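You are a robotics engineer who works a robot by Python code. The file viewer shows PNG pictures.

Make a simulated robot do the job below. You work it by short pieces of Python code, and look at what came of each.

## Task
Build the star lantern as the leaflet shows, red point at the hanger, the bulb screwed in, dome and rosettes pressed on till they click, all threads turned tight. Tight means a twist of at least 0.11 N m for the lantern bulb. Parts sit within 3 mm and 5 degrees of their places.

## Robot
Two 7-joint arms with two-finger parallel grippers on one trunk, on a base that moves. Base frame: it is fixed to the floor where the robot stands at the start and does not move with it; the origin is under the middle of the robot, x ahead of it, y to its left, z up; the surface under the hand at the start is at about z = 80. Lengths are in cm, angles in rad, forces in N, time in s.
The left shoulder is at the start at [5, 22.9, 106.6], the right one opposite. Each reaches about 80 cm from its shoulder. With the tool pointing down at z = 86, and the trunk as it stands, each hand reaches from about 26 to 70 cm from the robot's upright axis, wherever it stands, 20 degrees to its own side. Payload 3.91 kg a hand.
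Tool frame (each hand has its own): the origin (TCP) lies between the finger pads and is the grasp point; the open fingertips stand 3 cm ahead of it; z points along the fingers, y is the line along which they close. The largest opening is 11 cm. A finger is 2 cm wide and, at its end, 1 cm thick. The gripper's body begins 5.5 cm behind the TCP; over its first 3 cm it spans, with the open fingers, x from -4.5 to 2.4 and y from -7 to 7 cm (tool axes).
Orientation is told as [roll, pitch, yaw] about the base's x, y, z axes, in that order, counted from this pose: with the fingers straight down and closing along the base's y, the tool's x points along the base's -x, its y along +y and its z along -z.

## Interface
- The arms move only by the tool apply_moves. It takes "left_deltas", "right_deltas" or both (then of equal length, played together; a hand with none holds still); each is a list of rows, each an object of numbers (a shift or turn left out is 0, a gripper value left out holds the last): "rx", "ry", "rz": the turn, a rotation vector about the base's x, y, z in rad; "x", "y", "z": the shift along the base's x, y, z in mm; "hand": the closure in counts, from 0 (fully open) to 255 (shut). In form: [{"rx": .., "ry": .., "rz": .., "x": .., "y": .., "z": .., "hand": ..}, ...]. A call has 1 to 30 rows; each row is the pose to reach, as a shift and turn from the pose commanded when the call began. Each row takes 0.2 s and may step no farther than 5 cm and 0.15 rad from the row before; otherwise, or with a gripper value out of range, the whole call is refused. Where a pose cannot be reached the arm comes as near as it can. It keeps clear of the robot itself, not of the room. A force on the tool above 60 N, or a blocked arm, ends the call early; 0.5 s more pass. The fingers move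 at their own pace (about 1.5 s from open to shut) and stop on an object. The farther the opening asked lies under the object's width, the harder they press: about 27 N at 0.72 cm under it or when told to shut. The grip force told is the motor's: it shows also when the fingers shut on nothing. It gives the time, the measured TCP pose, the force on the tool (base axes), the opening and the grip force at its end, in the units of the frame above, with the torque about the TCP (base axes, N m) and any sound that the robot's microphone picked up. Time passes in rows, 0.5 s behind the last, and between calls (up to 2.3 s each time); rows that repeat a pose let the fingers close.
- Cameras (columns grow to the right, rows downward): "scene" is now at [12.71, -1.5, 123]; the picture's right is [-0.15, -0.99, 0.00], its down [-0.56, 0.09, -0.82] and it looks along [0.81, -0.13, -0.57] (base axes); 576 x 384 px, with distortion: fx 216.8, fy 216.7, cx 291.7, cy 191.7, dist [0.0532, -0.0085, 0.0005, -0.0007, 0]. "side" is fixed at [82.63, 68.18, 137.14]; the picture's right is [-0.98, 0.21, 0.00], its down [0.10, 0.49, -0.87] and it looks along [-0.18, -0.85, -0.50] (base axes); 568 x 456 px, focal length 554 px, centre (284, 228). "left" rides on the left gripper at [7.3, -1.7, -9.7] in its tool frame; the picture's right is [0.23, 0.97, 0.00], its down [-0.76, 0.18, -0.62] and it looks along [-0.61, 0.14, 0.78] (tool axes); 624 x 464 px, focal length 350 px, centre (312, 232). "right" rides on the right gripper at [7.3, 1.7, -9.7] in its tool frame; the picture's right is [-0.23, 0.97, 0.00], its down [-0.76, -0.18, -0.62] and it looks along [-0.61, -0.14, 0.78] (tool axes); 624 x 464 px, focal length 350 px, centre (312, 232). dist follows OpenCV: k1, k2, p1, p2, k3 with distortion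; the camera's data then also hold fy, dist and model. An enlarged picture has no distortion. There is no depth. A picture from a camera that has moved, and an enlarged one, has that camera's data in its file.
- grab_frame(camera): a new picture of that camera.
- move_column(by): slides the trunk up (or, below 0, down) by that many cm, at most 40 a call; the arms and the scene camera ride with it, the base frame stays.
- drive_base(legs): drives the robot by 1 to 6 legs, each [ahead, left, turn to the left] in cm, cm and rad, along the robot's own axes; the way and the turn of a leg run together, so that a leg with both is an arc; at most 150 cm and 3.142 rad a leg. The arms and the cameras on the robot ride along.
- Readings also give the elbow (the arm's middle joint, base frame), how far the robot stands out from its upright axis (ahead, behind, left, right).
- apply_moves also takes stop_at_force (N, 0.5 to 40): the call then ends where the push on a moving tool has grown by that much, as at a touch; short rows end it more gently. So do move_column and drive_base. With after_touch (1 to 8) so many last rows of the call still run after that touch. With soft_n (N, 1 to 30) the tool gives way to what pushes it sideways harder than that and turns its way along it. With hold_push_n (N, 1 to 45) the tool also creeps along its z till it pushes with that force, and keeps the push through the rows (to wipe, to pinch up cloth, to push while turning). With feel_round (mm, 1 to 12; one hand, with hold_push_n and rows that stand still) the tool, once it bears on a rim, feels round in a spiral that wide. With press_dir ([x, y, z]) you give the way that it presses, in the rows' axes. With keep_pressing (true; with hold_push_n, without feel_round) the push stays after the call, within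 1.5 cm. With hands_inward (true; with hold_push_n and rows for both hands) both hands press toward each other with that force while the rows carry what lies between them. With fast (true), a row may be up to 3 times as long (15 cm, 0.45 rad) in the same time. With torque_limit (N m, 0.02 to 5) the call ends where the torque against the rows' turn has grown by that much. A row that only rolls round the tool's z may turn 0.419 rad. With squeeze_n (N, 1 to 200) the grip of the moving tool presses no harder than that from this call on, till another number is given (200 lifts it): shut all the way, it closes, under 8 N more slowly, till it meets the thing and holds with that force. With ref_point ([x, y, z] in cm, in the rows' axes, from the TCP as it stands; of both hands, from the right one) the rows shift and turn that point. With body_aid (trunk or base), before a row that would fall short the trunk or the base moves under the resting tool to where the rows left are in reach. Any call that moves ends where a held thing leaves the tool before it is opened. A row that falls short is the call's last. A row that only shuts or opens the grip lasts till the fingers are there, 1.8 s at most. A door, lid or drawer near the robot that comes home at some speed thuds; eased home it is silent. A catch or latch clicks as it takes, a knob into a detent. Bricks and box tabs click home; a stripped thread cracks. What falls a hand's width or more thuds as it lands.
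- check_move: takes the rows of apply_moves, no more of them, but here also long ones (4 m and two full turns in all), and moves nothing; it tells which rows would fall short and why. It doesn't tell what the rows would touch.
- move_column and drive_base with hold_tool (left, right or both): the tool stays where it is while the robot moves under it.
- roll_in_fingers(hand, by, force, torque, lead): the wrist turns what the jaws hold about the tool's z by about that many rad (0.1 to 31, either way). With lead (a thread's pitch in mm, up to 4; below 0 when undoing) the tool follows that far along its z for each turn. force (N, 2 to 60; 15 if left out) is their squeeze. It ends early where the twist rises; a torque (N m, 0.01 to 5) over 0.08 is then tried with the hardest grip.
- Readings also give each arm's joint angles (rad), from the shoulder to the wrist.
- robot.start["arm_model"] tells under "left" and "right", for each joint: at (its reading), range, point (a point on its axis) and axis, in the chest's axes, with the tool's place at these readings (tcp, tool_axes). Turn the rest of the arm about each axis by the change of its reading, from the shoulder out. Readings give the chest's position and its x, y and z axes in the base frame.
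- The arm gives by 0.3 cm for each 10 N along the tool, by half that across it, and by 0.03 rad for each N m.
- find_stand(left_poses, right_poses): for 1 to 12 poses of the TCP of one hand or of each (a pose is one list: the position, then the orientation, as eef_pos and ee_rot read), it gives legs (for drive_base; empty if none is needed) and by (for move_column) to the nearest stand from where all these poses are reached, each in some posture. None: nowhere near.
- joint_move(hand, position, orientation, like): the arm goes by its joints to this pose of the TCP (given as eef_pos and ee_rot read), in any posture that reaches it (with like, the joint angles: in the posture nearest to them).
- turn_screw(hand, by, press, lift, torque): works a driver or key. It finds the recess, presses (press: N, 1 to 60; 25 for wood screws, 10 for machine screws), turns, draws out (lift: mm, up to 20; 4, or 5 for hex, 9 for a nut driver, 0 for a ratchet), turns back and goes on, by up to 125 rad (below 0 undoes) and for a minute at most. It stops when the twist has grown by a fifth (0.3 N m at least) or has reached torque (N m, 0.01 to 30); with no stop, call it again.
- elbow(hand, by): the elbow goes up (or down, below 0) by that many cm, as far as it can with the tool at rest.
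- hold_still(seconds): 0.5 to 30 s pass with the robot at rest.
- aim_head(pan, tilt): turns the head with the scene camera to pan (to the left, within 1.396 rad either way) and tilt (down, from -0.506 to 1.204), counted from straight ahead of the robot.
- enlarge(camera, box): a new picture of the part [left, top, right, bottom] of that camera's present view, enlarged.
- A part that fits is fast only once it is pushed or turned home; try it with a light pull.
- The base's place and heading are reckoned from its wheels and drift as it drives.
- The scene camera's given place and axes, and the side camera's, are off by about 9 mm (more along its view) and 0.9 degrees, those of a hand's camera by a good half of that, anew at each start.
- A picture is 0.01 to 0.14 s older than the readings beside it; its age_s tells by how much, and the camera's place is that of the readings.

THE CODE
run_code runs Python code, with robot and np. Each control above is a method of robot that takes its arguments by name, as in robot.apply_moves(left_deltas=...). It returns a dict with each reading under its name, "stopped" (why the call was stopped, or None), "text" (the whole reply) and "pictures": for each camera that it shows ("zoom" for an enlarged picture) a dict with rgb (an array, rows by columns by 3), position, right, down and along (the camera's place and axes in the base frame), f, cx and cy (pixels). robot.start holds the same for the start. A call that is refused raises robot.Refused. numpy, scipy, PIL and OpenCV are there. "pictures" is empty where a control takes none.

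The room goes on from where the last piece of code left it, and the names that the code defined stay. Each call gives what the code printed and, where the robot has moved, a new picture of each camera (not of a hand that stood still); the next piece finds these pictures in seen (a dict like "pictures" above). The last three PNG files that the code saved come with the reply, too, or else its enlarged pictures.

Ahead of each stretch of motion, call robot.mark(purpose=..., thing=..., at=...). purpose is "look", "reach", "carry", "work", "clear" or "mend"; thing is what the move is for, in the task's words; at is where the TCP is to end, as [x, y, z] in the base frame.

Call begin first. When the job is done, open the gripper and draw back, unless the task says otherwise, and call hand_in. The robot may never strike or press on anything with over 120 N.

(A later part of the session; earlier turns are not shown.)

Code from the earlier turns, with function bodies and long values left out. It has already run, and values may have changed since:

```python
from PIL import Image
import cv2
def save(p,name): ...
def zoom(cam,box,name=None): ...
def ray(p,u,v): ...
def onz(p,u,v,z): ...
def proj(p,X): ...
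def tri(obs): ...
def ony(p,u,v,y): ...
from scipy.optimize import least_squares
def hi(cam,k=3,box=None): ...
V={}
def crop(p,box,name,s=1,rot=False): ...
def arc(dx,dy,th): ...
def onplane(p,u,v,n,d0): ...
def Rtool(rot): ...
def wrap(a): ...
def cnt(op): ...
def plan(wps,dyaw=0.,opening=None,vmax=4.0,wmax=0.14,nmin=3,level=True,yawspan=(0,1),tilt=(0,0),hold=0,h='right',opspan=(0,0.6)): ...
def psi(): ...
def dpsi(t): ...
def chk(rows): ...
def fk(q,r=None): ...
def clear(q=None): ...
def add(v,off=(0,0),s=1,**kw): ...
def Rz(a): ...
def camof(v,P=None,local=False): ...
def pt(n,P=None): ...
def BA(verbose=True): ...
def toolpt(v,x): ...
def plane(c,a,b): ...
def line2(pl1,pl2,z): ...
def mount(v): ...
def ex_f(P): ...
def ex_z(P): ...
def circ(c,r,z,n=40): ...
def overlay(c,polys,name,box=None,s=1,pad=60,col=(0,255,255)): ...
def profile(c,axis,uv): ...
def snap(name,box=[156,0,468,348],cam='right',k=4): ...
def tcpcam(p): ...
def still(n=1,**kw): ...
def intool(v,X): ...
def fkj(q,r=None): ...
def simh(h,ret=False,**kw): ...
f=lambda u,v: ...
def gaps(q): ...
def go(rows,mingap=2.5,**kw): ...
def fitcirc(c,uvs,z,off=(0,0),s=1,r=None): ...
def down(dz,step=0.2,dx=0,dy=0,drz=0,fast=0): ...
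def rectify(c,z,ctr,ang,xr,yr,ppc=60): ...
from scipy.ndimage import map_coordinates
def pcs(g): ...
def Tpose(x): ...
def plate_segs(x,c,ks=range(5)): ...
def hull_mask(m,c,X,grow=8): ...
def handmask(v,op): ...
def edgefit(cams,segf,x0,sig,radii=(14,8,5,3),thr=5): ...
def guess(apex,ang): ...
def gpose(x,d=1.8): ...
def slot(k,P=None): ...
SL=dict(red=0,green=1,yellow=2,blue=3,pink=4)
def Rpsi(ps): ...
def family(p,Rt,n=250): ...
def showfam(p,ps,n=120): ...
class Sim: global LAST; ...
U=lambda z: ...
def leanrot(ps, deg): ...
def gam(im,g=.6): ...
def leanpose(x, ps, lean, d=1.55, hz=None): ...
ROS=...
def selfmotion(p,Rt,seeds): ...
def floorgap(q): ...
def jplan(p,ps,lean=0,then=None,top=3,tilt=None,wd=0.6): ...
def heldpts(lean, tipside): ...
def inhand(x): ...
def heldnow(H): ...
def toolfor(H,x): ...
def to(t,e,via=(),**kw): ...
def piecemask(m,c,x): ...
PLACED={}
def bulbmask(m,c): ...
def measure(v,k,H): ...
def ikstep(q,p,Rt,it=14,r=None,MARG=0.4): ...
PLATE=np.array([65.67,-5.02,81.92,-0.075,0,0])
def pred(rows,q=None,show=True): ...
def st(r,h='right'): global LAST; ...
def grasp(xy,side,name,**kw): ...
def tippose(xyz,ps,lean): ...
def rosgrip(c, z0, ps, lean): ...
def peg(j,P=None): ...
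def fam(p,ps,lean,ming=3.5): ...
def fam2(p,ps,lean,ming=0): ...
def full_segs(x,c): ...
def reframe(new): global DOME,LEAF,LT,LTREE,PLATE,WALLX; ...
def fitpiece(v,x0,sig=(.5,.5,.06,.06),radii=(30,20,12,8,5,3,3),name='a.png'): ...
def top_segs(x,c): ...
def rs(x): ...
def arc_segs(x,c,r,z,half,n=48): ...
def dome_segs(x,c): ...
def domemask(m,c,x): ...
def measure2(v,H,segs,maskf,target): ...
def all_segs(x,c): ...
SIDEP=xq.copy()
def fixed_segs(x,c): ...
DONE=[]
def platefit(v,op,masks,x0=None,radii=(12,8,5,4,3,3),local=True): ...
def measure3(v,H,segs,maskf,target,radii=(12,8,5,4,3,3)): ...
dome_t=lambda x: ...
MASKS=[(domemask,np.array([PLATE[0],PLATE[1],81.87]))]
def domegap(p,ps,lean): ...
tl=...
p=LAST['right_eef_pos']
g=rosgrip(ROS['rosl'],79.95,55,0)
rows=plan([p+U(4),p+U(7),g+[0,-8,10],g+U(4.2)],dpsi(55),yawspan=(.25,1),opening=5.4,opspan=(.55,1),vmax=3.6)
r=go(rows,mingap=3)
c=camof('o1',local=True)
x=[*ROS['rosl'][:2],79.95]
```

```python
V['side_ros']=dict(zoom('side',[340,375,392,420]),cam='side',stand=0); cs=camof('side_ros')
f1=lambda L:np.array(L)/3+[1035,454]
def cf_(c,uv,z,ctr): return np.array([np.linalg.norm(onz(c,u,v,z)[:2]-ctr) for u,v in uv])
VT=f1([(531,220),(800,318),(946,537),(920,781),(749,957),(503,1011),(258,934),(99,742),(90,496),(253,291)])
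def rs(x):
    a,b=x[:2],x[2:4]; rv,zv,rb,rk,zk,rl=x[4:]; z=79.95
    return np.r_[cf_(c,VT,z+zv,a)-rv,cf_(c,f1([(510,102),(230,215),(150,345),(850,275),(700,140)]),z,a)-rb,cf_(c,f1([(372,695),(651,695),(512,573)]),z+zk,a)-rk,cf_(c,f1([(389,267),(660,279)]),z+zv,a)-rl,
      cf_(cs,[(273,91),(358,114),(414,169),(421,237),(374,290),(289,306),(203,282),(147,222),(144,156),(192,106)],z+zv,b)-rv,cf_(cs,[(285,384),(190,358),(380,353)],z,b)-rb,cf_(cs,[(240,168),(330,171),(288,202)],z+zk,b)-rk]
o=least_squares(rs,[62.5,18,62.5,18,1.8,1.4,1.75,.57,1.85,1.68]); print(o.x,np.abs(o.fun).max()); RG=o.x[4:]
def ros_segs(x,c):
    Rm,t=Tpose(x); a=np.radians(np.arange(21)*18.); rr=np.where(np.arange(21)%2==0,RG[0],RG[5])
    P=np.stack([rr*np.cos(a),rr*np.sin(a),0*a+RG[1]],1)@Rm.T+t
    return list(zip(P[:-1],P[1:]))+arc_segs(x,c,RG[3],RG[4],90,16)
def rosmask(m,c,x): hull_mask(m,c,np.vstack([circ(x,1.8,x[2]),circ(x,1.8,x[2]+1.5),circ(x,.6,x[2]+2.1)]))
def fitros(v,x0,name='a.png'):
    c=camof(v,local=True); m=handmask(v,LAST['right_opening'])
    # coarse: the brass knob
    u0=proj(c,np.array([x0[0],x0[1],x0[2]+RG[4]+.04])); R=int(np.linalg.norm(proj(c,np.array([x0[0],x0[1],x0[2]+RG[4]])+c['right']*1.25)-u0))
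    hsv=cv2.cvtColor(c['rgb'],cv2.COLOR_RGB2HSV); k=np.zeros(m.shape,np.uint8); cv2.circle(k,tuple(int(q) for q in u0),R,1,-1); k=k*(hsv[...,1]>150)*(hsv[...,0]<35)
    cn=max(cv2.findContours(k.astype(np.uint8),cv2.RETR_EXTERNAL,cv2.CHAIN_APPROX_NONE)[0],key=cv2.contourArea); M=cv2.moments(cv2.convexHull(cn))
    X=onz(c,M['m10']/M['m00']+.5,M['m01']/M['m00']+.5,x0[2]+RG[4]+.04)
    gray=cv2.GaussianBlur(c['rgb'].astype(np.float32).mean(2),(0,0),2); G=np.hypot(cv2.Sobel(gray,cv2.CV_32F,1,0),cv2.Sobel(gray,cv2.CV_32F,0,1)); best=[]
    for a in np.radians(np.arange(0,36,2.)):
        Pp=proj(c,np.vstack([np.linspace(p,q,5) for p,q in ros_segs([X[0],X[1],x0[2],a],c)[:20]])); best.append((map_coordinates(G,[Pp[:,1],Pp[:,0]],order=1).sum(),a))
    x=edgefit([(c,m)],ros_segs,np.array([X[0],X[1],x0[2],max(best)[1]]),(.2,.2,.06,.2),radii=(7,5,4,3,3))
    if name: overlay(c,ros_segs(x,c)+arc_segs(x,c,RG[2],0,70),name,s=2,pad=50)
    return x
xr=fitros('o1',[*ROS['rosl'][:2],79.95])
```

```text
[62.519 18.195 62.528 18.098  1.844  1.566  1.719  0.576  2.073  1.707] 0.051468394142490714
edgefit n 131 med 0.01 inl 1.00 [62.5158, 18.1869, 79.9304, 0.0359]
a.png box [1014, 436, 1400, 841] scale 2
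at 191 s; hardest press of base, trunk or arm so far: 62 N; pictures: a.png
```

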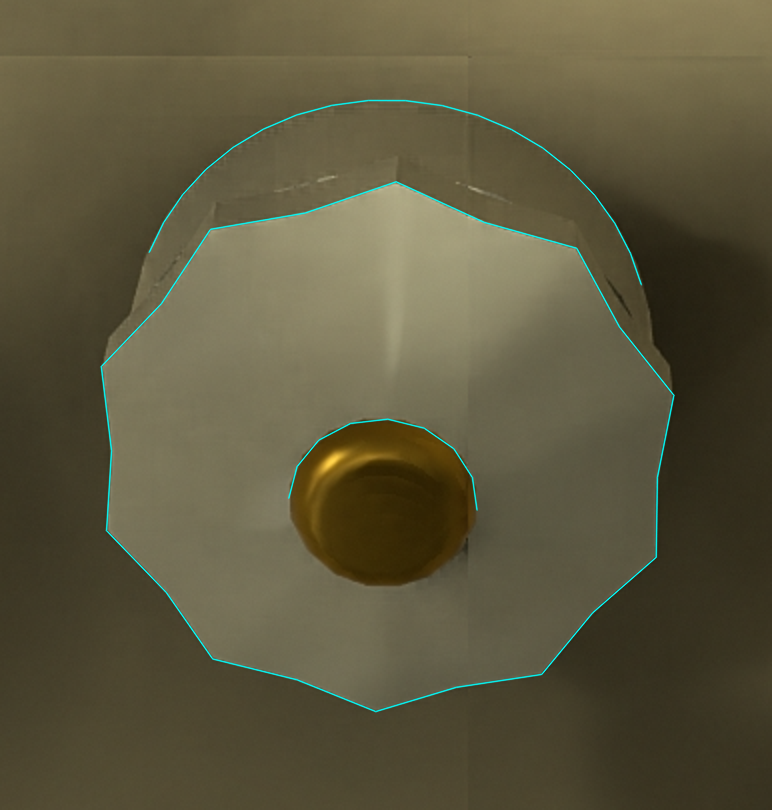

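```python
def rosgrasp(xr,ps,lean,name,**kw):
    g=rosgrip(xr,xr[2]+.12,ps,lean)
    r=go(plan([g+U(2.0),g],dpsi(ps),tilt=leanrot(0,lean),vmax=1.6),**kw)
    assert r['stopped'] is None and np.linalg.norm(LAST['right_eef_pos']-g)<.4
    r=go(still(1,hand=255),squeeze_n=27,**kw)
    snap(name); x2=fitros(name,xr,'c.png'); H=inhand(x2); print('in hand',H[1]); 
    assert 3.1<LAST['right_opening']<3.8 and abs(H[1][1])<.15
    return H,x2
def rostarget(H,x2,j,dps):
    pg=peg(j); return toolfor(H,[pg[0],pg[1],pg[2],x2[3]+dps])
H,x2=rosgrasp(xr,55,0,'o2')
t,e=rostarget(H,x2,0,dpsi(35)); p=LAST['right_eef_pos']
robot.mark(purpose="carry",thing="rosette",at=t.round(1).tolist())
r=go(to(t+U(1.8),e,via=[p+U(4.5),t+[-3,3,6.5]],yawspan=(.1,.9),vmax=3.5),mingap=3)
d,xh,xp=measure3('o3',H,ros_segs,rosmask,lambda x:peg(0,x))
```

```text
pred n 4 gaps [ 9.8 14.6 38.6 38.5 36.3] end [ 9.8 14.6] q [ 1.08  0.8  -1.55  1.55 -1.92  1.24  0.97] ez 113 margin q6 0.68 err 0.00 dq 0.02
stopped: None t 191.9
 pos [62.559 18.186 83.206] rot [-0.004  0.    -2.184] F [-0.5, -0.4, -0.2] T [-0.02, 0.0, 0.01] open 5.35 grip 0.0
 q [1.077, 0.794, -1.545, 1.548, -1.92, 1.239, 0.965] elbow [70.47, -8.89, 112.32] base [20.38, -12.54, 1.112] chest z 123.42
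 psi 54.9 gaps [ 9.8 14.5 38.7 38.9 36.2]
pred n 1 gaps [ 9.8 14.5 38.7 38.9 36.2] end [ 9.8 14.5] q [ 1.08  0.79 -1.54  1.55 -1.92  1.24  0.96] ez 112 margin q6 0.77 err 0.00 dq 0.00
stopped: None t 192.7
 pos [62.588 18.248 83.159] rot [-0.004 -0.    -2.178] F [0.1, -0.6, -0.3] T [-0.02, 0.01, -0.01] open 3.53 grip 26.8
 q [1.077, 0.794, -1.546, 1.548, -1.92, 1.237, 0.958] elbow [70.47, -8.89, 112.32] base [20.37, -12.54, 1.112] chest z 123.42
 > right_mean force: [-0.08, -0.12, -0.03]
 psi 55.2 gaps [ 9.8 14.5 38.7 38.9 36.3]
o2 mount [ 7.303  1.706 -9.689] [ 0. -0.  0.]
edgefit n 109 med 0.24 inl 1.00 [62.5875, 18.259, 79.8826, 0.0352]
c.png box [992, 606, 1441, 1061] scale 2
in hand [0.009 0.008 3.277]
pred n 14 gaps [ 6.5 10.3 25.6 26.8 20. ] end [ 6.5 10.3] q [ 1.02  1.36 -1.53  1.73 -1.77  1.1   0.91] ez 119 margin q6 0.66 err 0.00 dq 0.05
stopped: None t 196.0
 pos [76.277  1.765 86.616] rot [-0.005  0.002 -2.534] F [0.6, 0.0, 0.0] T [0.02, 0.0, -0.01] open 3.53 grip 27.2
 q [1.011, 1.363, -1.508, 1.728, -1.772, 1.107, 0.913] elbow [72.88, -25.03, 119.21] base [20.37, -12.54, 1.112] chest z 123.42
 psi 34.8 gaps [ 6.5 10.3 25.6 26.9 20. ]
o3 mount [ 7.304  1.707 -9.69 ] [-0. -0.  0.]
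edgefit n 112 med 0.02 inl 1.00 [76.2781, 1.7759, 83.3283, -0.3208, 0.0015, -0.0008]
edgefit n 533 med 0.46 inl 0.68 [65.7789, -4.4877, 81.9896, -0.0773]
edgefit n 218 med 0.03 inl 0.93 [65.8284, -4.5154, 82.0158, -0.0782]
slip in hand [-0.006 -0.004 -0.011] tilt [ 0.002 -0.001] 
HAND CAM: seat - part [-0.067  0.076 -1.912] (by points [-0.122  0.113 -1.939] )
a.png box [0, 0, 2496, 1400] scale 0.5
edgefit n 424 med 0.49 inl 0.99 [65.708, -4.604, 81.9198, -0.0761]
b.png box [855, 1145, 1092, 1346] scale 3
at 196 s; hardest press of base, trunk or arm so far: 62 N; pictures: scene, right, side, c.png, a.png, b.png
```

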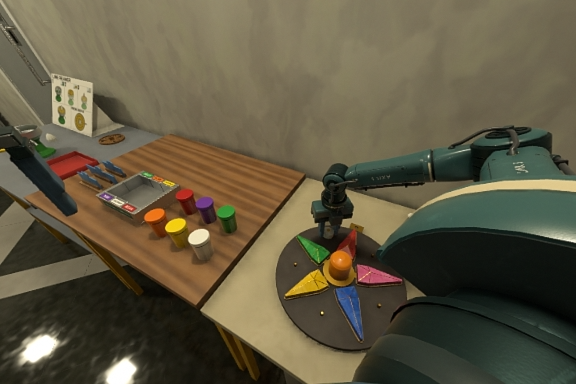

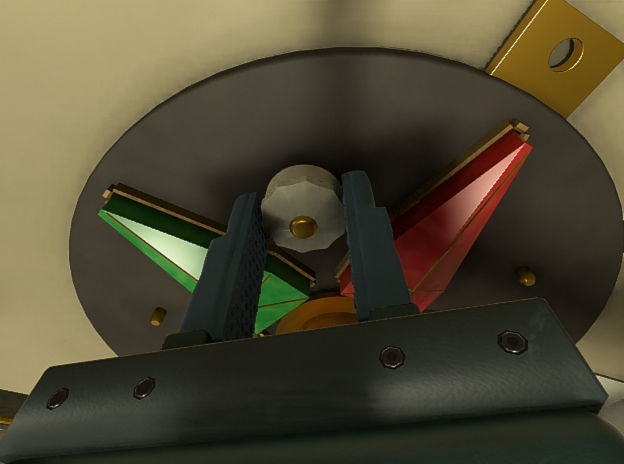

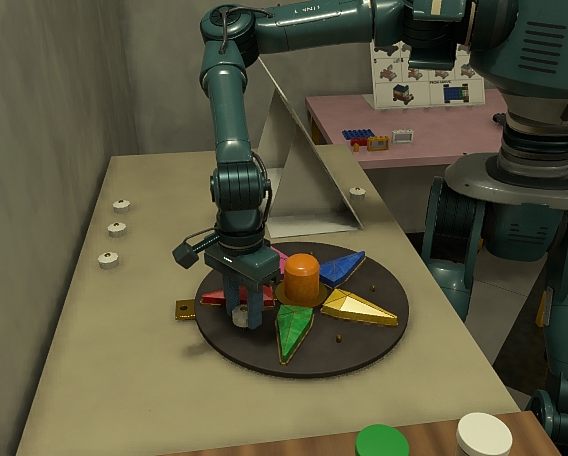

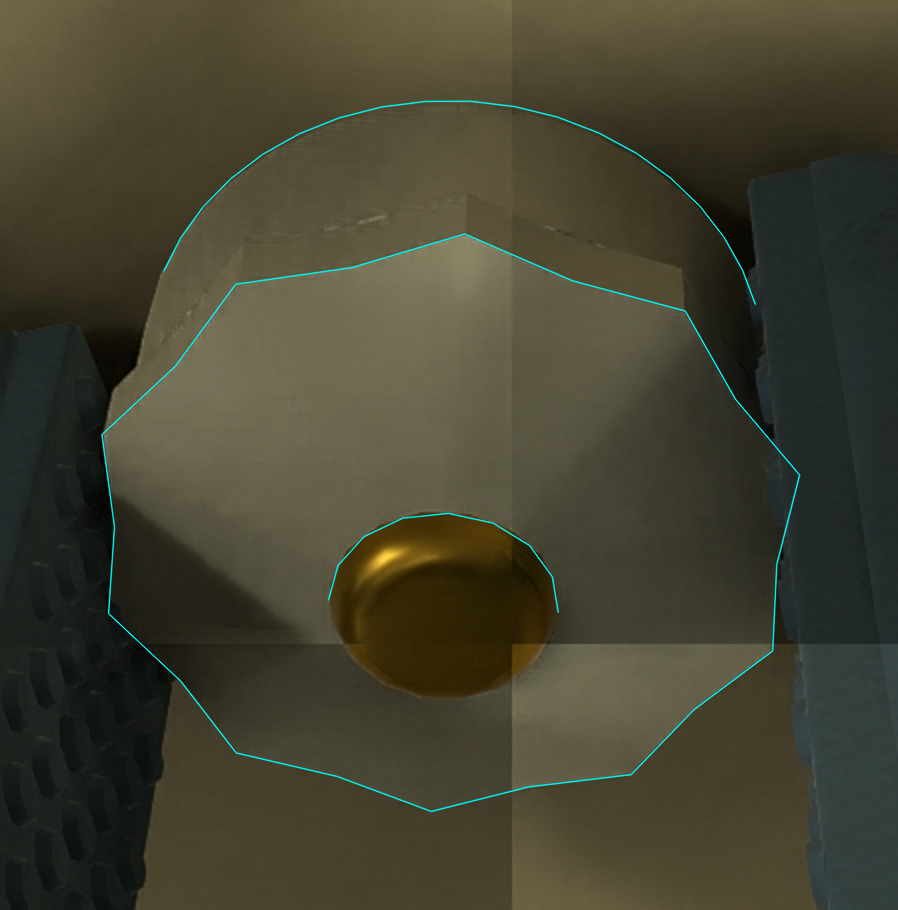

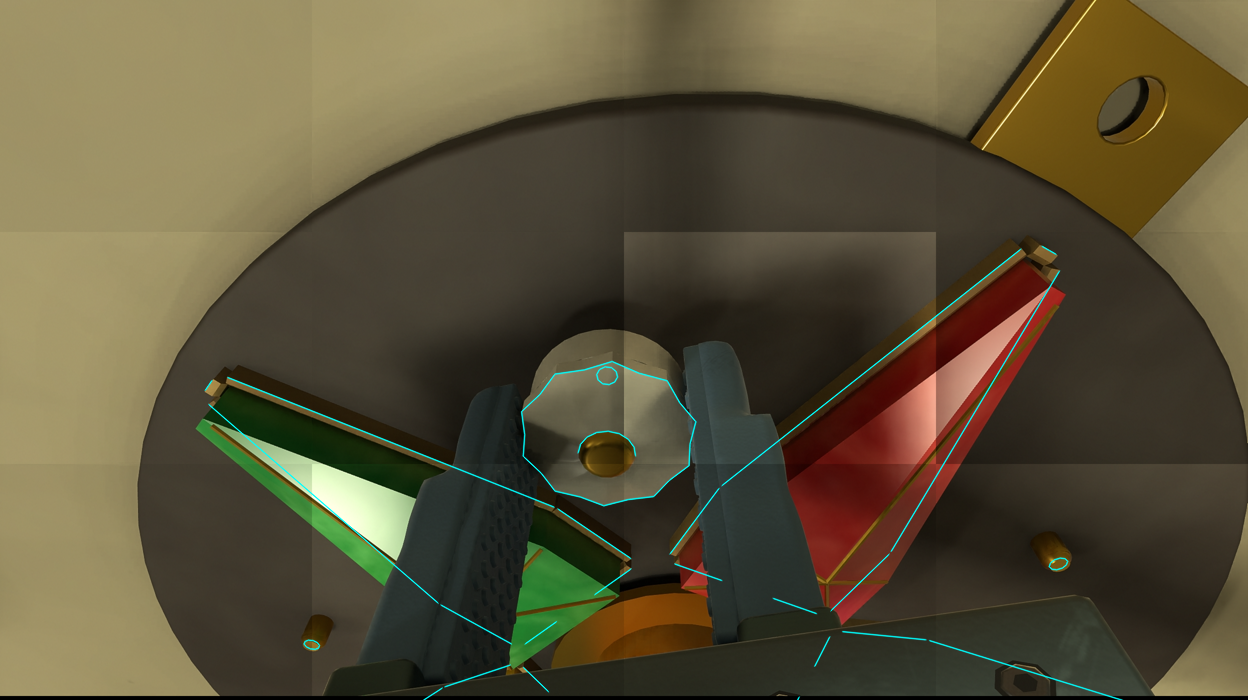

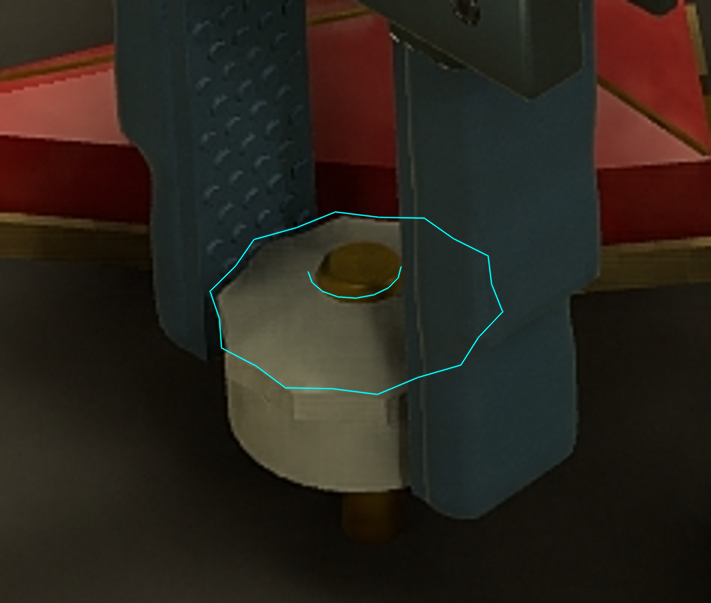

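```python
out=[]
for v,op,x0 in (('r1',11,[65.6894,-5.0516,81.9183,-.0755]),('r6',3.05,[65.6239,-5.0238,81.8962,-.0734]),('r7',3.05,[65.7152,-4.9501,81.9604,-.0755]),('g3',4.9,[65.7048,-4.9945,81.9737,-.0742]),('e3',4.9,[65.8478,-4.5829,81.9297,-.0775]),('y5',4.9,[65.6863,-5.0013,81.9532,-.0755])):
    c=camof(v,local=True); m=handmask(v,op); x0=np.array(x0); res=[]
    for j in range(5):
        pj=peg(j,x0)+U(.93); u=proj(c,pj)
        if not(40<u[0]<2450 and 40<u[1]<1300 and (pj-c['position'])@c['along']>0) or m[int(u[1])-25:int(u[1])+25,int(u[0])-25:int(u[0])+25].min()==0: continue
        import io,contextlib
        with contextlib.redirect_stdout(io.StringIO()):
            xx=edgefit([(c,m)],lambda x,c:arc_segs(x,c,.245,0,180,16),np.r_[pj,0],(.3,.3,1e-4,1e-5),radii=(5,4,3,3))
        res.append((j,(Rz(-x0[3]-np.radians(36+72*j))@(xx[:3]-pj))[:2].round(3).tolist()))
    print(v,res)
    if v in('g3','e3'): out.append(rectify(c,x0[2]-.6,x0,x0[3]+np.radians(36 if v=='e3' else 108),(15,19),(-5,5),100))
Image.fromarray(gam(np.hstack(out))).save('a.png')
```

```text
r1 [(0, [0.044, 0.009]), (1, [0.038, -0.019]), (2, [0.011, -0.018]), (4, [0.013, 0.017])]
r6 [(2, [0.069, 0.026]), (4, [0.058, -0.027])]
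r7 [(2, [0.081, 0.032]), (3, [0.101, 0.002]), (4, [0.086, -0.033])]
g3 [(0, [-0.01, -0.017]), (1, [0.012, 0.041]), (4, [0.073, -0.073])]
e3 [(0, [0.041, 0.017]), (4, [0.009, -0.019])]
y5 [(2, [0.043, -0.012])]
at 196 s; hardest press of base, trunk or arm so far: 62 N; pictures: a.png
```

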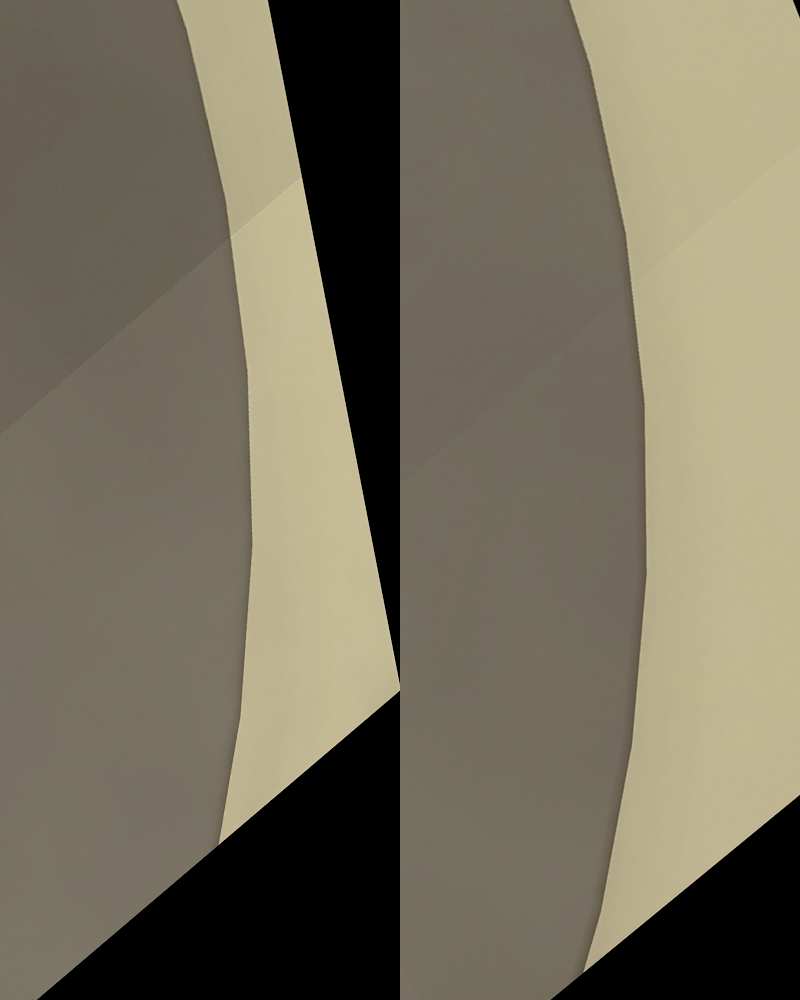

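```python
def peg(j,P=None):
    P=PLATE if P is None else P; a=P[3]+np.radians(36+72*j); return np.array([P[0]+12.2*np.cos(a),P[1]+12.2*np.sin(a),P[2]-.6])
def fixed_segs(x,c):
    S=plate_segs(x,c); Rm,t=Tpose(x)
    for j in range(5):
        if j in DONE: continue
        a=np.radians(36+72*j); P=circ([12.2*np.cos(a),12.2*np.sin(a)],.245,.40,10)@Rm.T+t; S+=list(zip(P[:-1],P[1:]))
    return S
c,x1,xp=platefit('o3',3.53,MASKS+[(rosmask,xh)]); d=peg(0,xp)-xh[:3]; print(d)
overlay(c,fixed_segs(xp,c),'a.png',box=[350,430,2250,1350],s=.75)
def sidecheck(v,xh,j,ref='m1s'):
    # peg's top from an earlier side picture, rosette from this one; both in the side camera's own frame
    cc=camof(v); m=handmask(v,0); pg=peg(j,SIDEP)
    xs=edgefit([(cc,m)],ros_segs,np.r_[xh[:2]+pg[:2]-peg(j,xp)[:2],xh[2]+pg[2]-peg(j,xp)[2],xh[3]],(.2,.2,.002,.02),radii=(5,4,3,2))
    dd=pg-xs[:3]; print('SIDE: seat - part',dd,'across view',dd@cc['right'],' hand cam across',d@cc['right'])
    overlay(cc,ros_segs(xs,cc)+[circ(pg,.4,pg[2])],'b.png',s=3,pad=50)
sidecheck('o3s',xh,0)
```

```text
edgefit n 533 med 0.46 inl 0.68 [65.7789, -4.4877, 81.9896, -0.0773]
edgefit n 229 med 0.02 inl 0.98 [65.826, -4.5184, 82.0108, -0.0781]
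[-0.052  0.085 -1.917]
a.png box [350, 430, 2250, 1350] scale 0.75
edgefit n 40 med 0.03 inl 1.00 [76.1396, 1.7603, 83.2373, -0.321]
SIDE: seat - part [-0.05   0.05  -1.917] across view 0.057136179022947264  hand cam across 0.06722734972342266
b.png box [876, 1167, 1074, 1377] scale 3
at 196 s; hardest press of base, trunk or arm so far: 62 N; pictures: a.png, b.png
```

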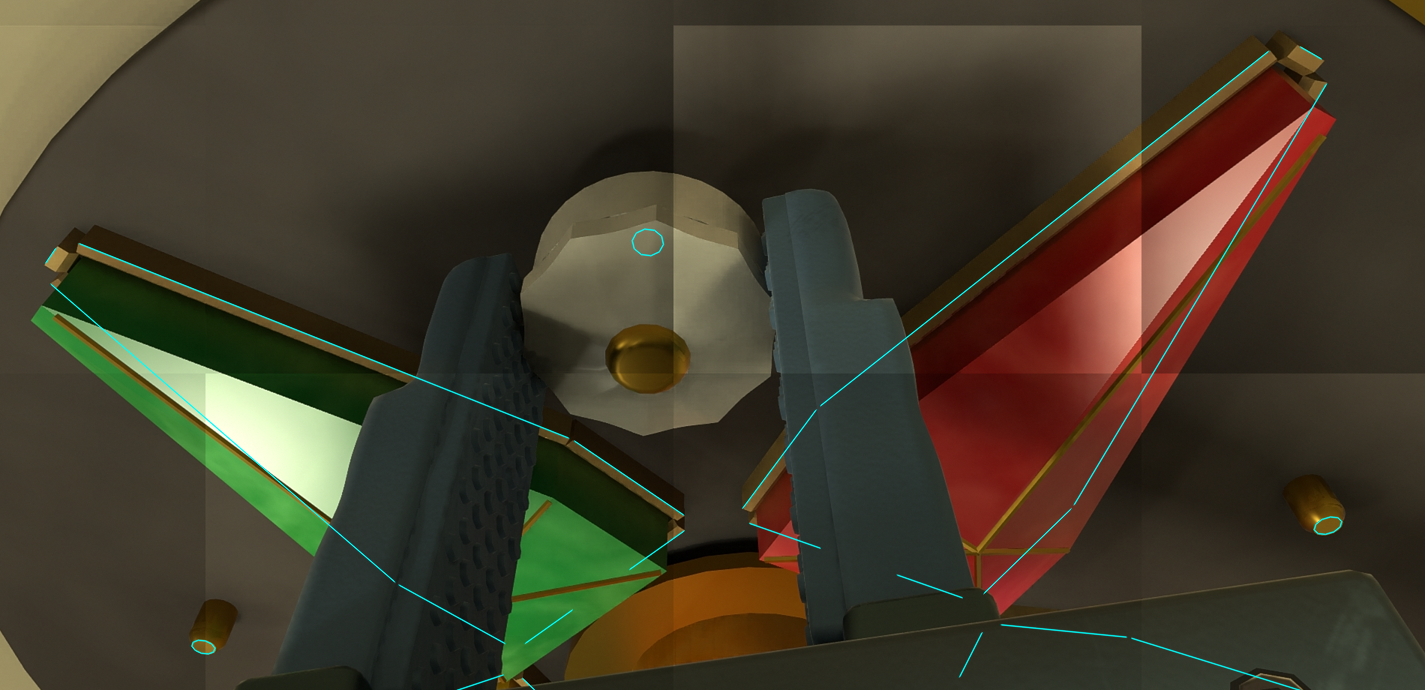

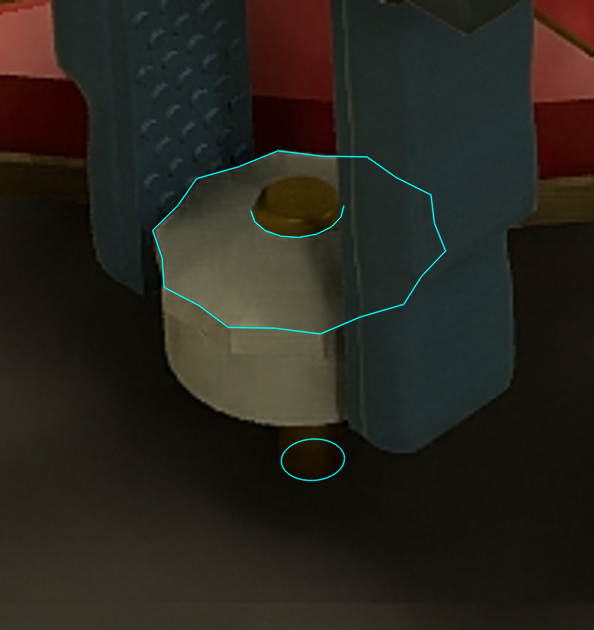

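```python
zseat=LAST['right_eef_pos'][2]+d[2]; print('seat at',zseat)
r=go(down(-d[2]+0.15,0.15,dx=-.035,dy=.07,fast=0.5),stop_at_force=3.5,mingap=2)
d,xh,xp=measure3('o4',H,ros_segs,rosmask,lambda x:peg(0,x))
```

```text
seat at 84.69862388649138
pred n 12 gaps [ 6.1  9.9 25.6 27.  20. ] end [6.1 9.9] q [ 0.98  1.33 -1.53  1.69 -1.79  1.06  0.91] ez 118 margin q4 0.79 err 0.00 dq 0.01
stopped: stopped in row 12 (right hand): the force on the tool changed by as much as was asked; the commanded pose now lies on the row's line, as far along as the tool got t 199.0
 pos [76.034  1.786 84.692] rot [-0.005  0.001 -2.533] F [0.2, -0.4, -0.1] T [-0.02, 0.0, -0.04] open 3.53 grip 27.4
 q [0.981, 1.333, -1.518, 1.691, -1.787, 1.068, 0.915] elbow [72.95, -24.32, 118.42] base [20.37, -12.54, 1.112] chest z 123.41
 psi 34.9 gaps [ 6.1  9.9 25.9 27.5 20. ]
o4 mount [ 7.303  1.707 -9.689] [ 0. -0.  0.]
edgefit n 112 med 0.01 inl 1.00 [76.0339, 1.7946, 81.404, -0.3201, 0.0008, -0.0005]
edgefit n 531 med 0.49 inl 0.69 [65.5852, -4.5745, 81.8302, -0.077]
edgefit n 201 med 0.05 inl 1.00 [65.6233, -4.6086, 81.8448, -0.0778]
slip in hand [-0.006 -0.004 -0.011] tilt [ 0.001 -0.   ] 
HAND CAM: seat - part [-0.013 -0.021 -0.159] (by points [-0.056  0.021 -0.174] )
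a.png box [0, 0, 2496, 1400] scale 0.5
edgefit n 421 med 0.49 inl 1.00 [65.7074, -4.604, 81.9198, -0.0761]
b.png box [858, 1183, 1095, 1385] scale 3
at 199 s; hardest press of base, trunk or arm so far: 62 N; pictures: scene, right, side, a.png, b.png
```

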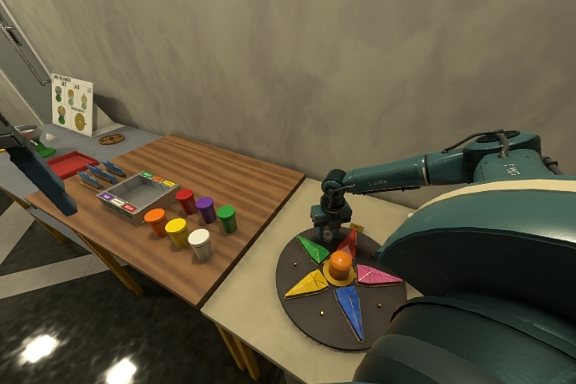

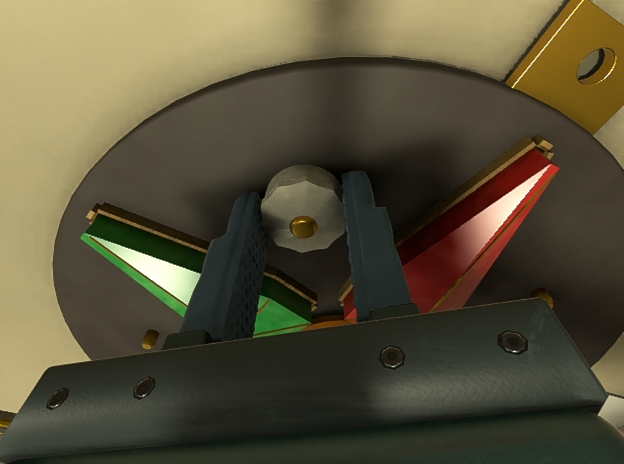

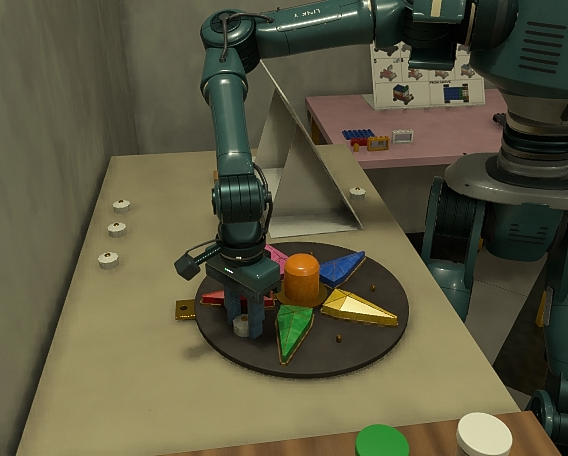

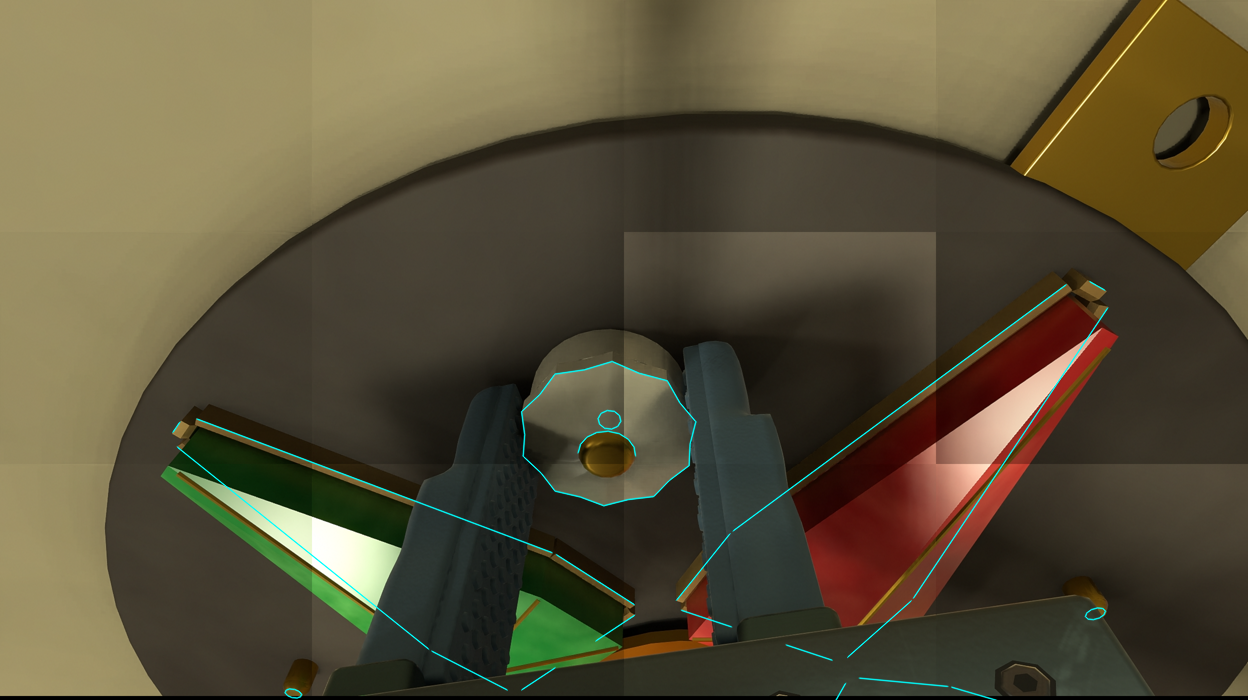

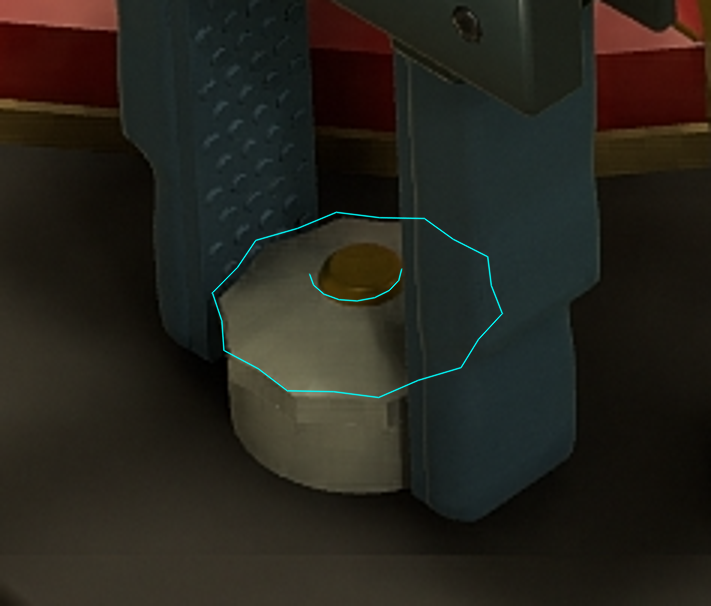

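```python
def press_pull(lean=0,F=18,**kw):
    robot.mark(purpose="work",thing="rosette",at=(LAST['right_eef_pos']-U(.15)).round(1).tolist())
    tz=Rtool(LAST['right_ee_rot'])[:,2]; tot=.2+F*.04; n=int(np.ceil(tot/.125))
    rows=[dict(x=float(10*z*.42*tz[0]),y=float(10*z*.42*tz[1]),z=float(-10*z)) for z in np.linspace(0,tot,n+1)[1:]]
    r=go(rows,stop_at_force=F,**kw)
    if 'snap' not in r['text'] and 'click' not in r['text']: print('NO CLICK'); return False
    fz=r['right_contact_force'][2]; up=float(np.clip((fz+3)*.29,.8,7))
    r=go([dict(x=float(-up*k*.42*tz[0]),y=float(-up*k*.42*tz[1]),z=up*k) for k in (.5,1,1,1)],**kw); return True
ok=press_pull(mingap=2)
d,xh,xp=measure3('o5',H,ros_segs,rosmask,lambda x:peg(0,x))
```

```text
pred n 8 gaps [ 5.9  9.8 25.9 27.5 20. ] end [5.9 9.8] q [ 0.97  1.32 -1.53  1.67 -1.79  1.05  0.91] ez 118 margin q4 0.82 err 0.00 dq 0.00
stopped: None t 200.8
 pos [75.985  1.828 84.631] rot [-0.002  0.004 -2.533] F [1.0, -2.9, 18.3] T [-0.12, 0.06, 0.02] open 3.53 grip 27.1
 q [0.976, 1.328, -1.518, 1.684, -1.789, 1.063, 0.915] elbow [73.13, -24.1, 118.29] base [20.38, -12.54, 1.112] chest z 123.5
 > heard: snap
 psi 34.9 gaps [ 6.2 10.  25.9 27.5 19.9]
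pred n 4 gaps [ 6.2 10.1 25.9 27.4 19.9] end [ 6.3 10.1] q [ 0.98  1.34 -1.51  1.7  -1.78  1.08  0.92] ez 119 margin q4 0.82 err 0.00 dq 0.00
stopped: None t 201.7
 pos [75.983  1.821 84.632] rot [-0.003  0.004 -2.533] F [1.8, 0.3, 3.9] T [-0.01, 0.0, 0.0] open 3.53 grip 26.9
 q [0.976, 1.332, -1.517, 1.689, -1.791, 1.065, 0.918] elbow [73.18, -24.29, 118.23] base [20.38, -12.54, 1.112] chest z 123.48
 > right_mean force: [2.36, 0.36, 3.65]
 psi 34.9 gaps [ 6.2 10.  25.9 27.5 19.9]
o5 mount [ 7.303  1.708 -9.69 ] [ 0. -0.  0.]
edgefit n 112 med 0.02 inl 0.98 [76.0082, 1.8336, 81.364, -0.3199, 0.0027, -0.004]
edgefit n 528 med 0.52 inl 0.70 [65.5002, -4.565, 81.8856, -0.0763]
edgefit n 202 med 0.06 inl 1.00 [65.54, -4.5867, 81.9051, -0.0775]
slip in hand [ 0.007 -0.002  0.009] tilt [ 0.003 -0.004] 
HAND CAM: seat - part [-0.073 -0.035 -0.059] (by points [-0.12  -0.    -0.078] )
a.png box [0, 0, 2496, 1400] scale 0.5
edgefit n 420 med 0.49 inl 0.99 [65.7021, -4.6057, 81.9198, -0.0758]
b.png box [857, 1186, 1094, 1388] scale 3
at 202 s; hardest press of base, trunk or arm so far: 62 N; pictures: scene, side, a.png, b.png
```

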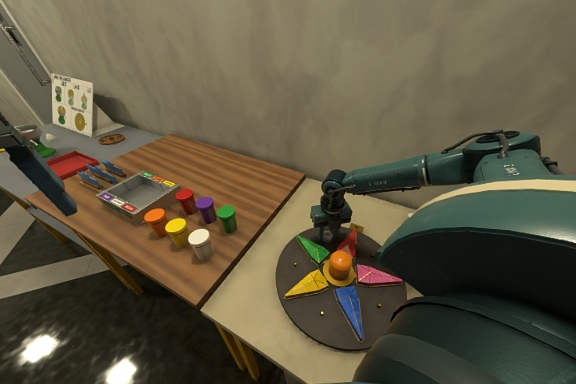

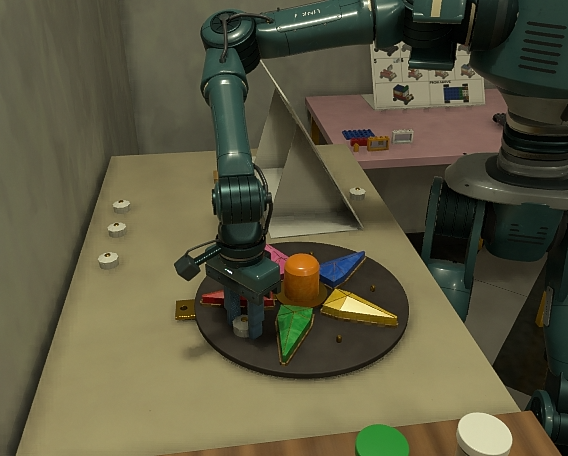

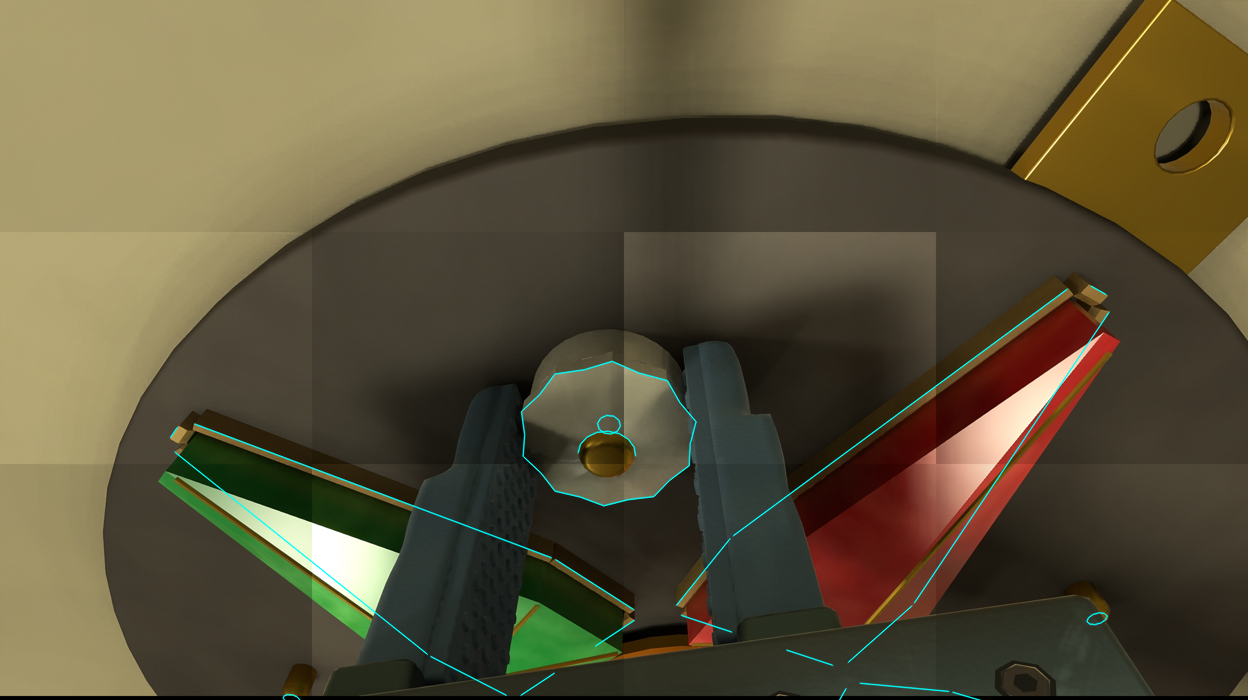

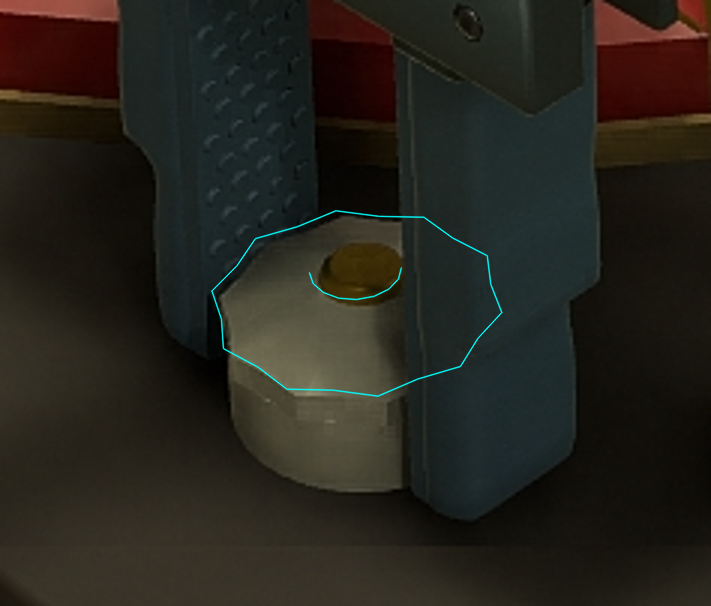

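```python
import inspect
print(LAST['right_eef_pos'],LAST['right_ee_rot'],LAST['right_contact_force'])
print(fkj(np.array(LAST['right_joint angles']))[0])
```

```text
[75.983  1.821 84.632] [-0.003  0.004 -2.533] [1.8, 0.3, 3.9]
[76.303  1.765 84.615]
at 202 s; hardest press of base, trunk or arm so far: 62 N; pictures: none, as the robot has not moved
```

```python
robot.mark(purpose="work",thing="rosette",at=(LAST['right_eef_pos']+U(.27)).round(1).tolist())
r=go([dict(x=0,y=0,z=2.7*k) for k in (.5,1,1,1)],mingap=2)
```

```text
pred n 4 gaps [ 6.2 10.  25.8 27.4 19.9] end [ 6.2 10.1] q [ 0.98  1.34 -1.51  1.69 -1.79  1.07  0.92] ez 118 margin q4 0.82 err 0.00 dq 0.00
stopped: None t 202.6
 pos [75.988  1.824 84.638] rot [-0.003  0.004 -2.532] F [2.3, 1.2, -1.8] T [0.04, -0.1, -0.03] open 3.53 grip 27.3
 q [0.976, 1.333, -1.517, 1.693, -1.792, 1.065, 0.918] elbow [73.18, -24.29, 118.23] base [20.38, -12.54, 1.112] chest z 123.33
 > right_mean force: [3.02, 1.12, -2.48]
 psi 34.9 gaps [ 6.  10.  26.  27.6 19.9]
at 203 s; hardest press of base, trunk or arm so far: 62 N; pictures: scene, side
```

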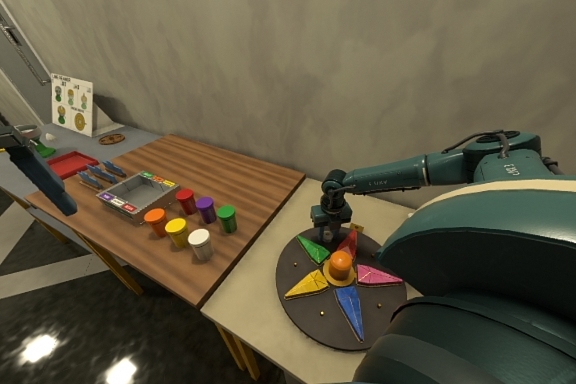

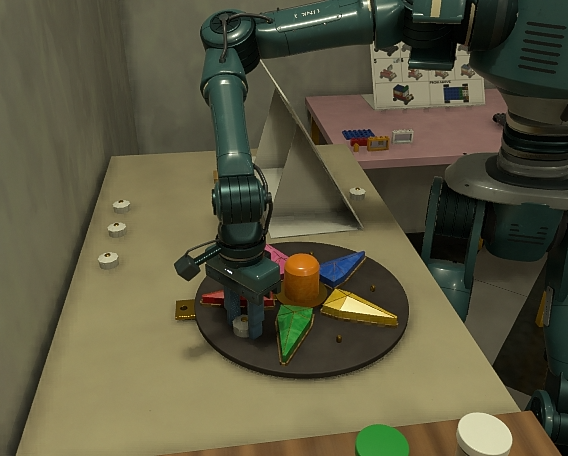

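```python
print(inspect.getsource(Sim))
DONE.append(0); MASKS.append((rosmask,peg(0)))
tl=leanrot(0,20); print(tl)
t=LAST['right_eef_pos'].copy(); g=rosgrip(ROS['far1'],79.95,0,20)
rows=plan([t+U(7),t*.7+g*.3+U(11),g+[-6,2,8],g+[-.7,0,4.5]],dpsi(0),tilt=tl,yawspan=(.15,.9))
pred(rows); print(len(rows)); 
for r_ in rows: print({k:round(v,2) for k,v in r_.items()})
```

```text
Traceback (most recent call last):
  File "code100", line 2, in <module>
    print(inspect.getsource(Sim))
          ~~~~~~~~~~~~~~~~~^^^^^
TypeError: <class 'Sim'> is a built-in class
at 203 s; hardest press of base, trunk or arm so far: 62 N; pictures: none, as the robot has not moved
```

```python
if 0 not in DONE: DONE.append(0); MASKS.append((rosmask,peg(0)))
tl=leanrot(0,20); print(tl)
t=LAST['right_eef_pos'].copy(); g=rosgrip(ROS['far1'],79.95,0,20)
rows=plan([t+U(7),t*.7+g*.3+U(11),g+[-6,2,8],g+[-.7,0,4.5]],dpsi(0),tilt=tl,yawspan=(.15,.9))
pred(rows); print(len(rows)); 
for r_ in rows: print({k:round(v,2) for k,v in r_.items()})
```

```text
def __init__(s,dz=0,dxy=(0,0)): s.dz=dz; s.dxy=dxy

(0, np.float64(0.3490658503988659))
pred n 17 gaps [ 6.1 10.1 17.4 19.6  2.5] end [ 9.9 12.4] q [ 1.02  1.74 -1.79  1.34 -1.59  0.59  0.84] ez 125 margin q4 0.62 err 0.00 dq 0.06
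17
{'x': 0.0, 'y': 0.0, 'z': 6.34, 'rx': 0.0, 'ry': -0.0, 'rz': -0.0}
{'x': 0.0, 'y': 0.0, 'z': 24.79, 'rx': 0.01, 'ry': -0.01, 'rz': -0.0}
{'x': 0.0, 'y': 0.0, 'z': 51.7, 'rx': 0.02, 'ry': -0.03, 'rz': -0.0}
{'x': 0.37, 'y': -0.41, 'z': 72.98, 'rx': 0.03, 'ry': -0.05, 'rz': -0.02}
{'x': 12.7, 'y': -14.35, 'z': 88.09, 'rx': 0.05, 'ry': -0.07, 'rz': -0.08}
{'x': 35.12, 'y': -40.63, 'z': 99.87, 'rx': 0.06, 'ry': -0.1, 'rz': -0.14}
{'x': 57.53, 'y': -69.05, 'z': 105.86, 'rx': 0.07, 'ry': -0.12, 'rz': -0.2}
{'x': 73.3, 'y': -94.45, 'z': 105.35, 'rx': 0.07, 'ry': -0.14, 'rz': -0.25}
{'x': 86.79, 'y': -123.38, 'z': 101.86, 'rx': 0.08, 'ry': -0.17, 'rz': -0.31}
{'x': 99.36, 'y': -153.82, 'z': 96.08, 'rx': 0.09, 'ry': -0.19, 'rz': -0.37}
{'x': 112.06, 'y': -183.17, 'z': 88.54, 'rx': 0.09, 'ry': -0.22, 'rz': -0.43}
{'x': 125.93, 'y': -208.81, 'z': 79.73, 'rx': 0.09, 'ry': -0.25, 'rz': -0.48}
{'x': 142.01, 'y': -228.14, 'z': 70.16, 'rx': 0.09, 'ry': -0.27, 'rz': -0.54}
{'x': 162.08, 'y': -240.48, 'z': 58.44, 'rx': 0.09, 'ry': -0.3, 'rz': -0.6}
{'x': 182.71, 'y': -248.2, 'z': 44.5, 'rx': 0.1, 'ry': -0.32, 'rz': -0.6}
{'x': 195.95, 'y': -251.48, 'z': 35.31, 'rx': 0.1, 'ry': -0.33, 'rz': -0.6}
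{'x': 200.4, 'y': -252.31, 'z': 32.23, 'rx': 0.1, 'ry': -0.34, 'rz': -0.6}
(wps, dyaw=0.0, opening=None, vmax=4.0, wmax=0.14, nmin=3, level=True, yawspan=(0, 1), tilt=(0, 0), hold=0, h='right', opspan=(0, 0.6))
at 203 s; hardest press of base, trunk or arm so far: 62 N; pictures: none, as the robot has not moved
```

```python
robot.mark(purpose="clear",thing="rosette",at=t.round(1).tolist())
r=go(still(1,hand=cnt(5.4)),mingap=2)
t=LAST['right_eef_pos'].copy()
robot.mark(purpose="reach",thing="rosette",at=g.round(1).tolist())
r=go(plan([t+U(7),t*.7+g*.3+U(11),g+[-6,2,8],g+[-.9,0,4.5]],dpsi(0),tilt=tl,yawspan=(.15,.9)),mingap=2)
snap('f1a'); xr=fitros('f1a',[*ROS['far1'][:2],79.95]); print(xr, ROS['far1'])
```

```text
pred n 1 gaps [ 6.  10.  26.  27.6 19.9] end [ 6. 10.] q [ 0.98  1.33 -1.52  1.69 -1.79  1.06  0.92] ez 118 margin q4 0.82 err 0.00 dq 0.00
stopped: None t 203.4
 pos [76.157  1.85  84.773] rot [-0.006  0.002 -2.534] F [0.6, 0.8, -0.2] T [-0.02, -0.02, -0.02] open 5.37 grip 0.1
 q [0.976, 1.335, -1.515, 1.696, -1.792, 1.066, 0.92] elbow [73.33, -24.37, 118.29] base [20.37, -12.54, 1.112] chest z 123.34
 > right_mean force: [0.96, 0.64, -1.06]
 psi 34.8 gaps [ 6.1 10.  25.9 27.5 20. ]
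pred n 17 gaps [ 6.1 10.  17.1 19.4  3. ] end [10.  12.3] q [ 1.01  1.75 -1.79  1.37 -1.61  0.58  0.87] ez 125 margin q4 0.62 err 0.00 dq 0.06
stopped: None t 207.2
 pos [ 95.845 -23.448  87.81 ] rot [-0.     0.343 -3.139] F [-0.4, -0.4, -0.9] T [0.0, -0.01, 0.01] open 5.37 grip 0.0
 q [0.965, 1.749, -1.756, 1.356, -1.574, 0.581, 0.841] elbow [69.59, -34.41, 125.11] base [20.37, -12.54, 1.112] chest z 123.34
 psi 0.1 gaps [10.2 12.5 22.  27.   2.8]
f1a mount [ 7.303  1.707 -9.69 ] [-0. -0.  0.]
edgefit n 134 med 0.01 inl 0.99 [97.8023, -23.3478, 79.9737, 0.0798]
a.png box [1035, 482, 1414, 857] scale 2
[ 97.802 -23.348  79.974   0.08 ] [ 97.642 -23.406  81.975]
at 207 s; hardest press of base, trunk or arm so far: 62 N; pictures: scene, right, side, a.png
```

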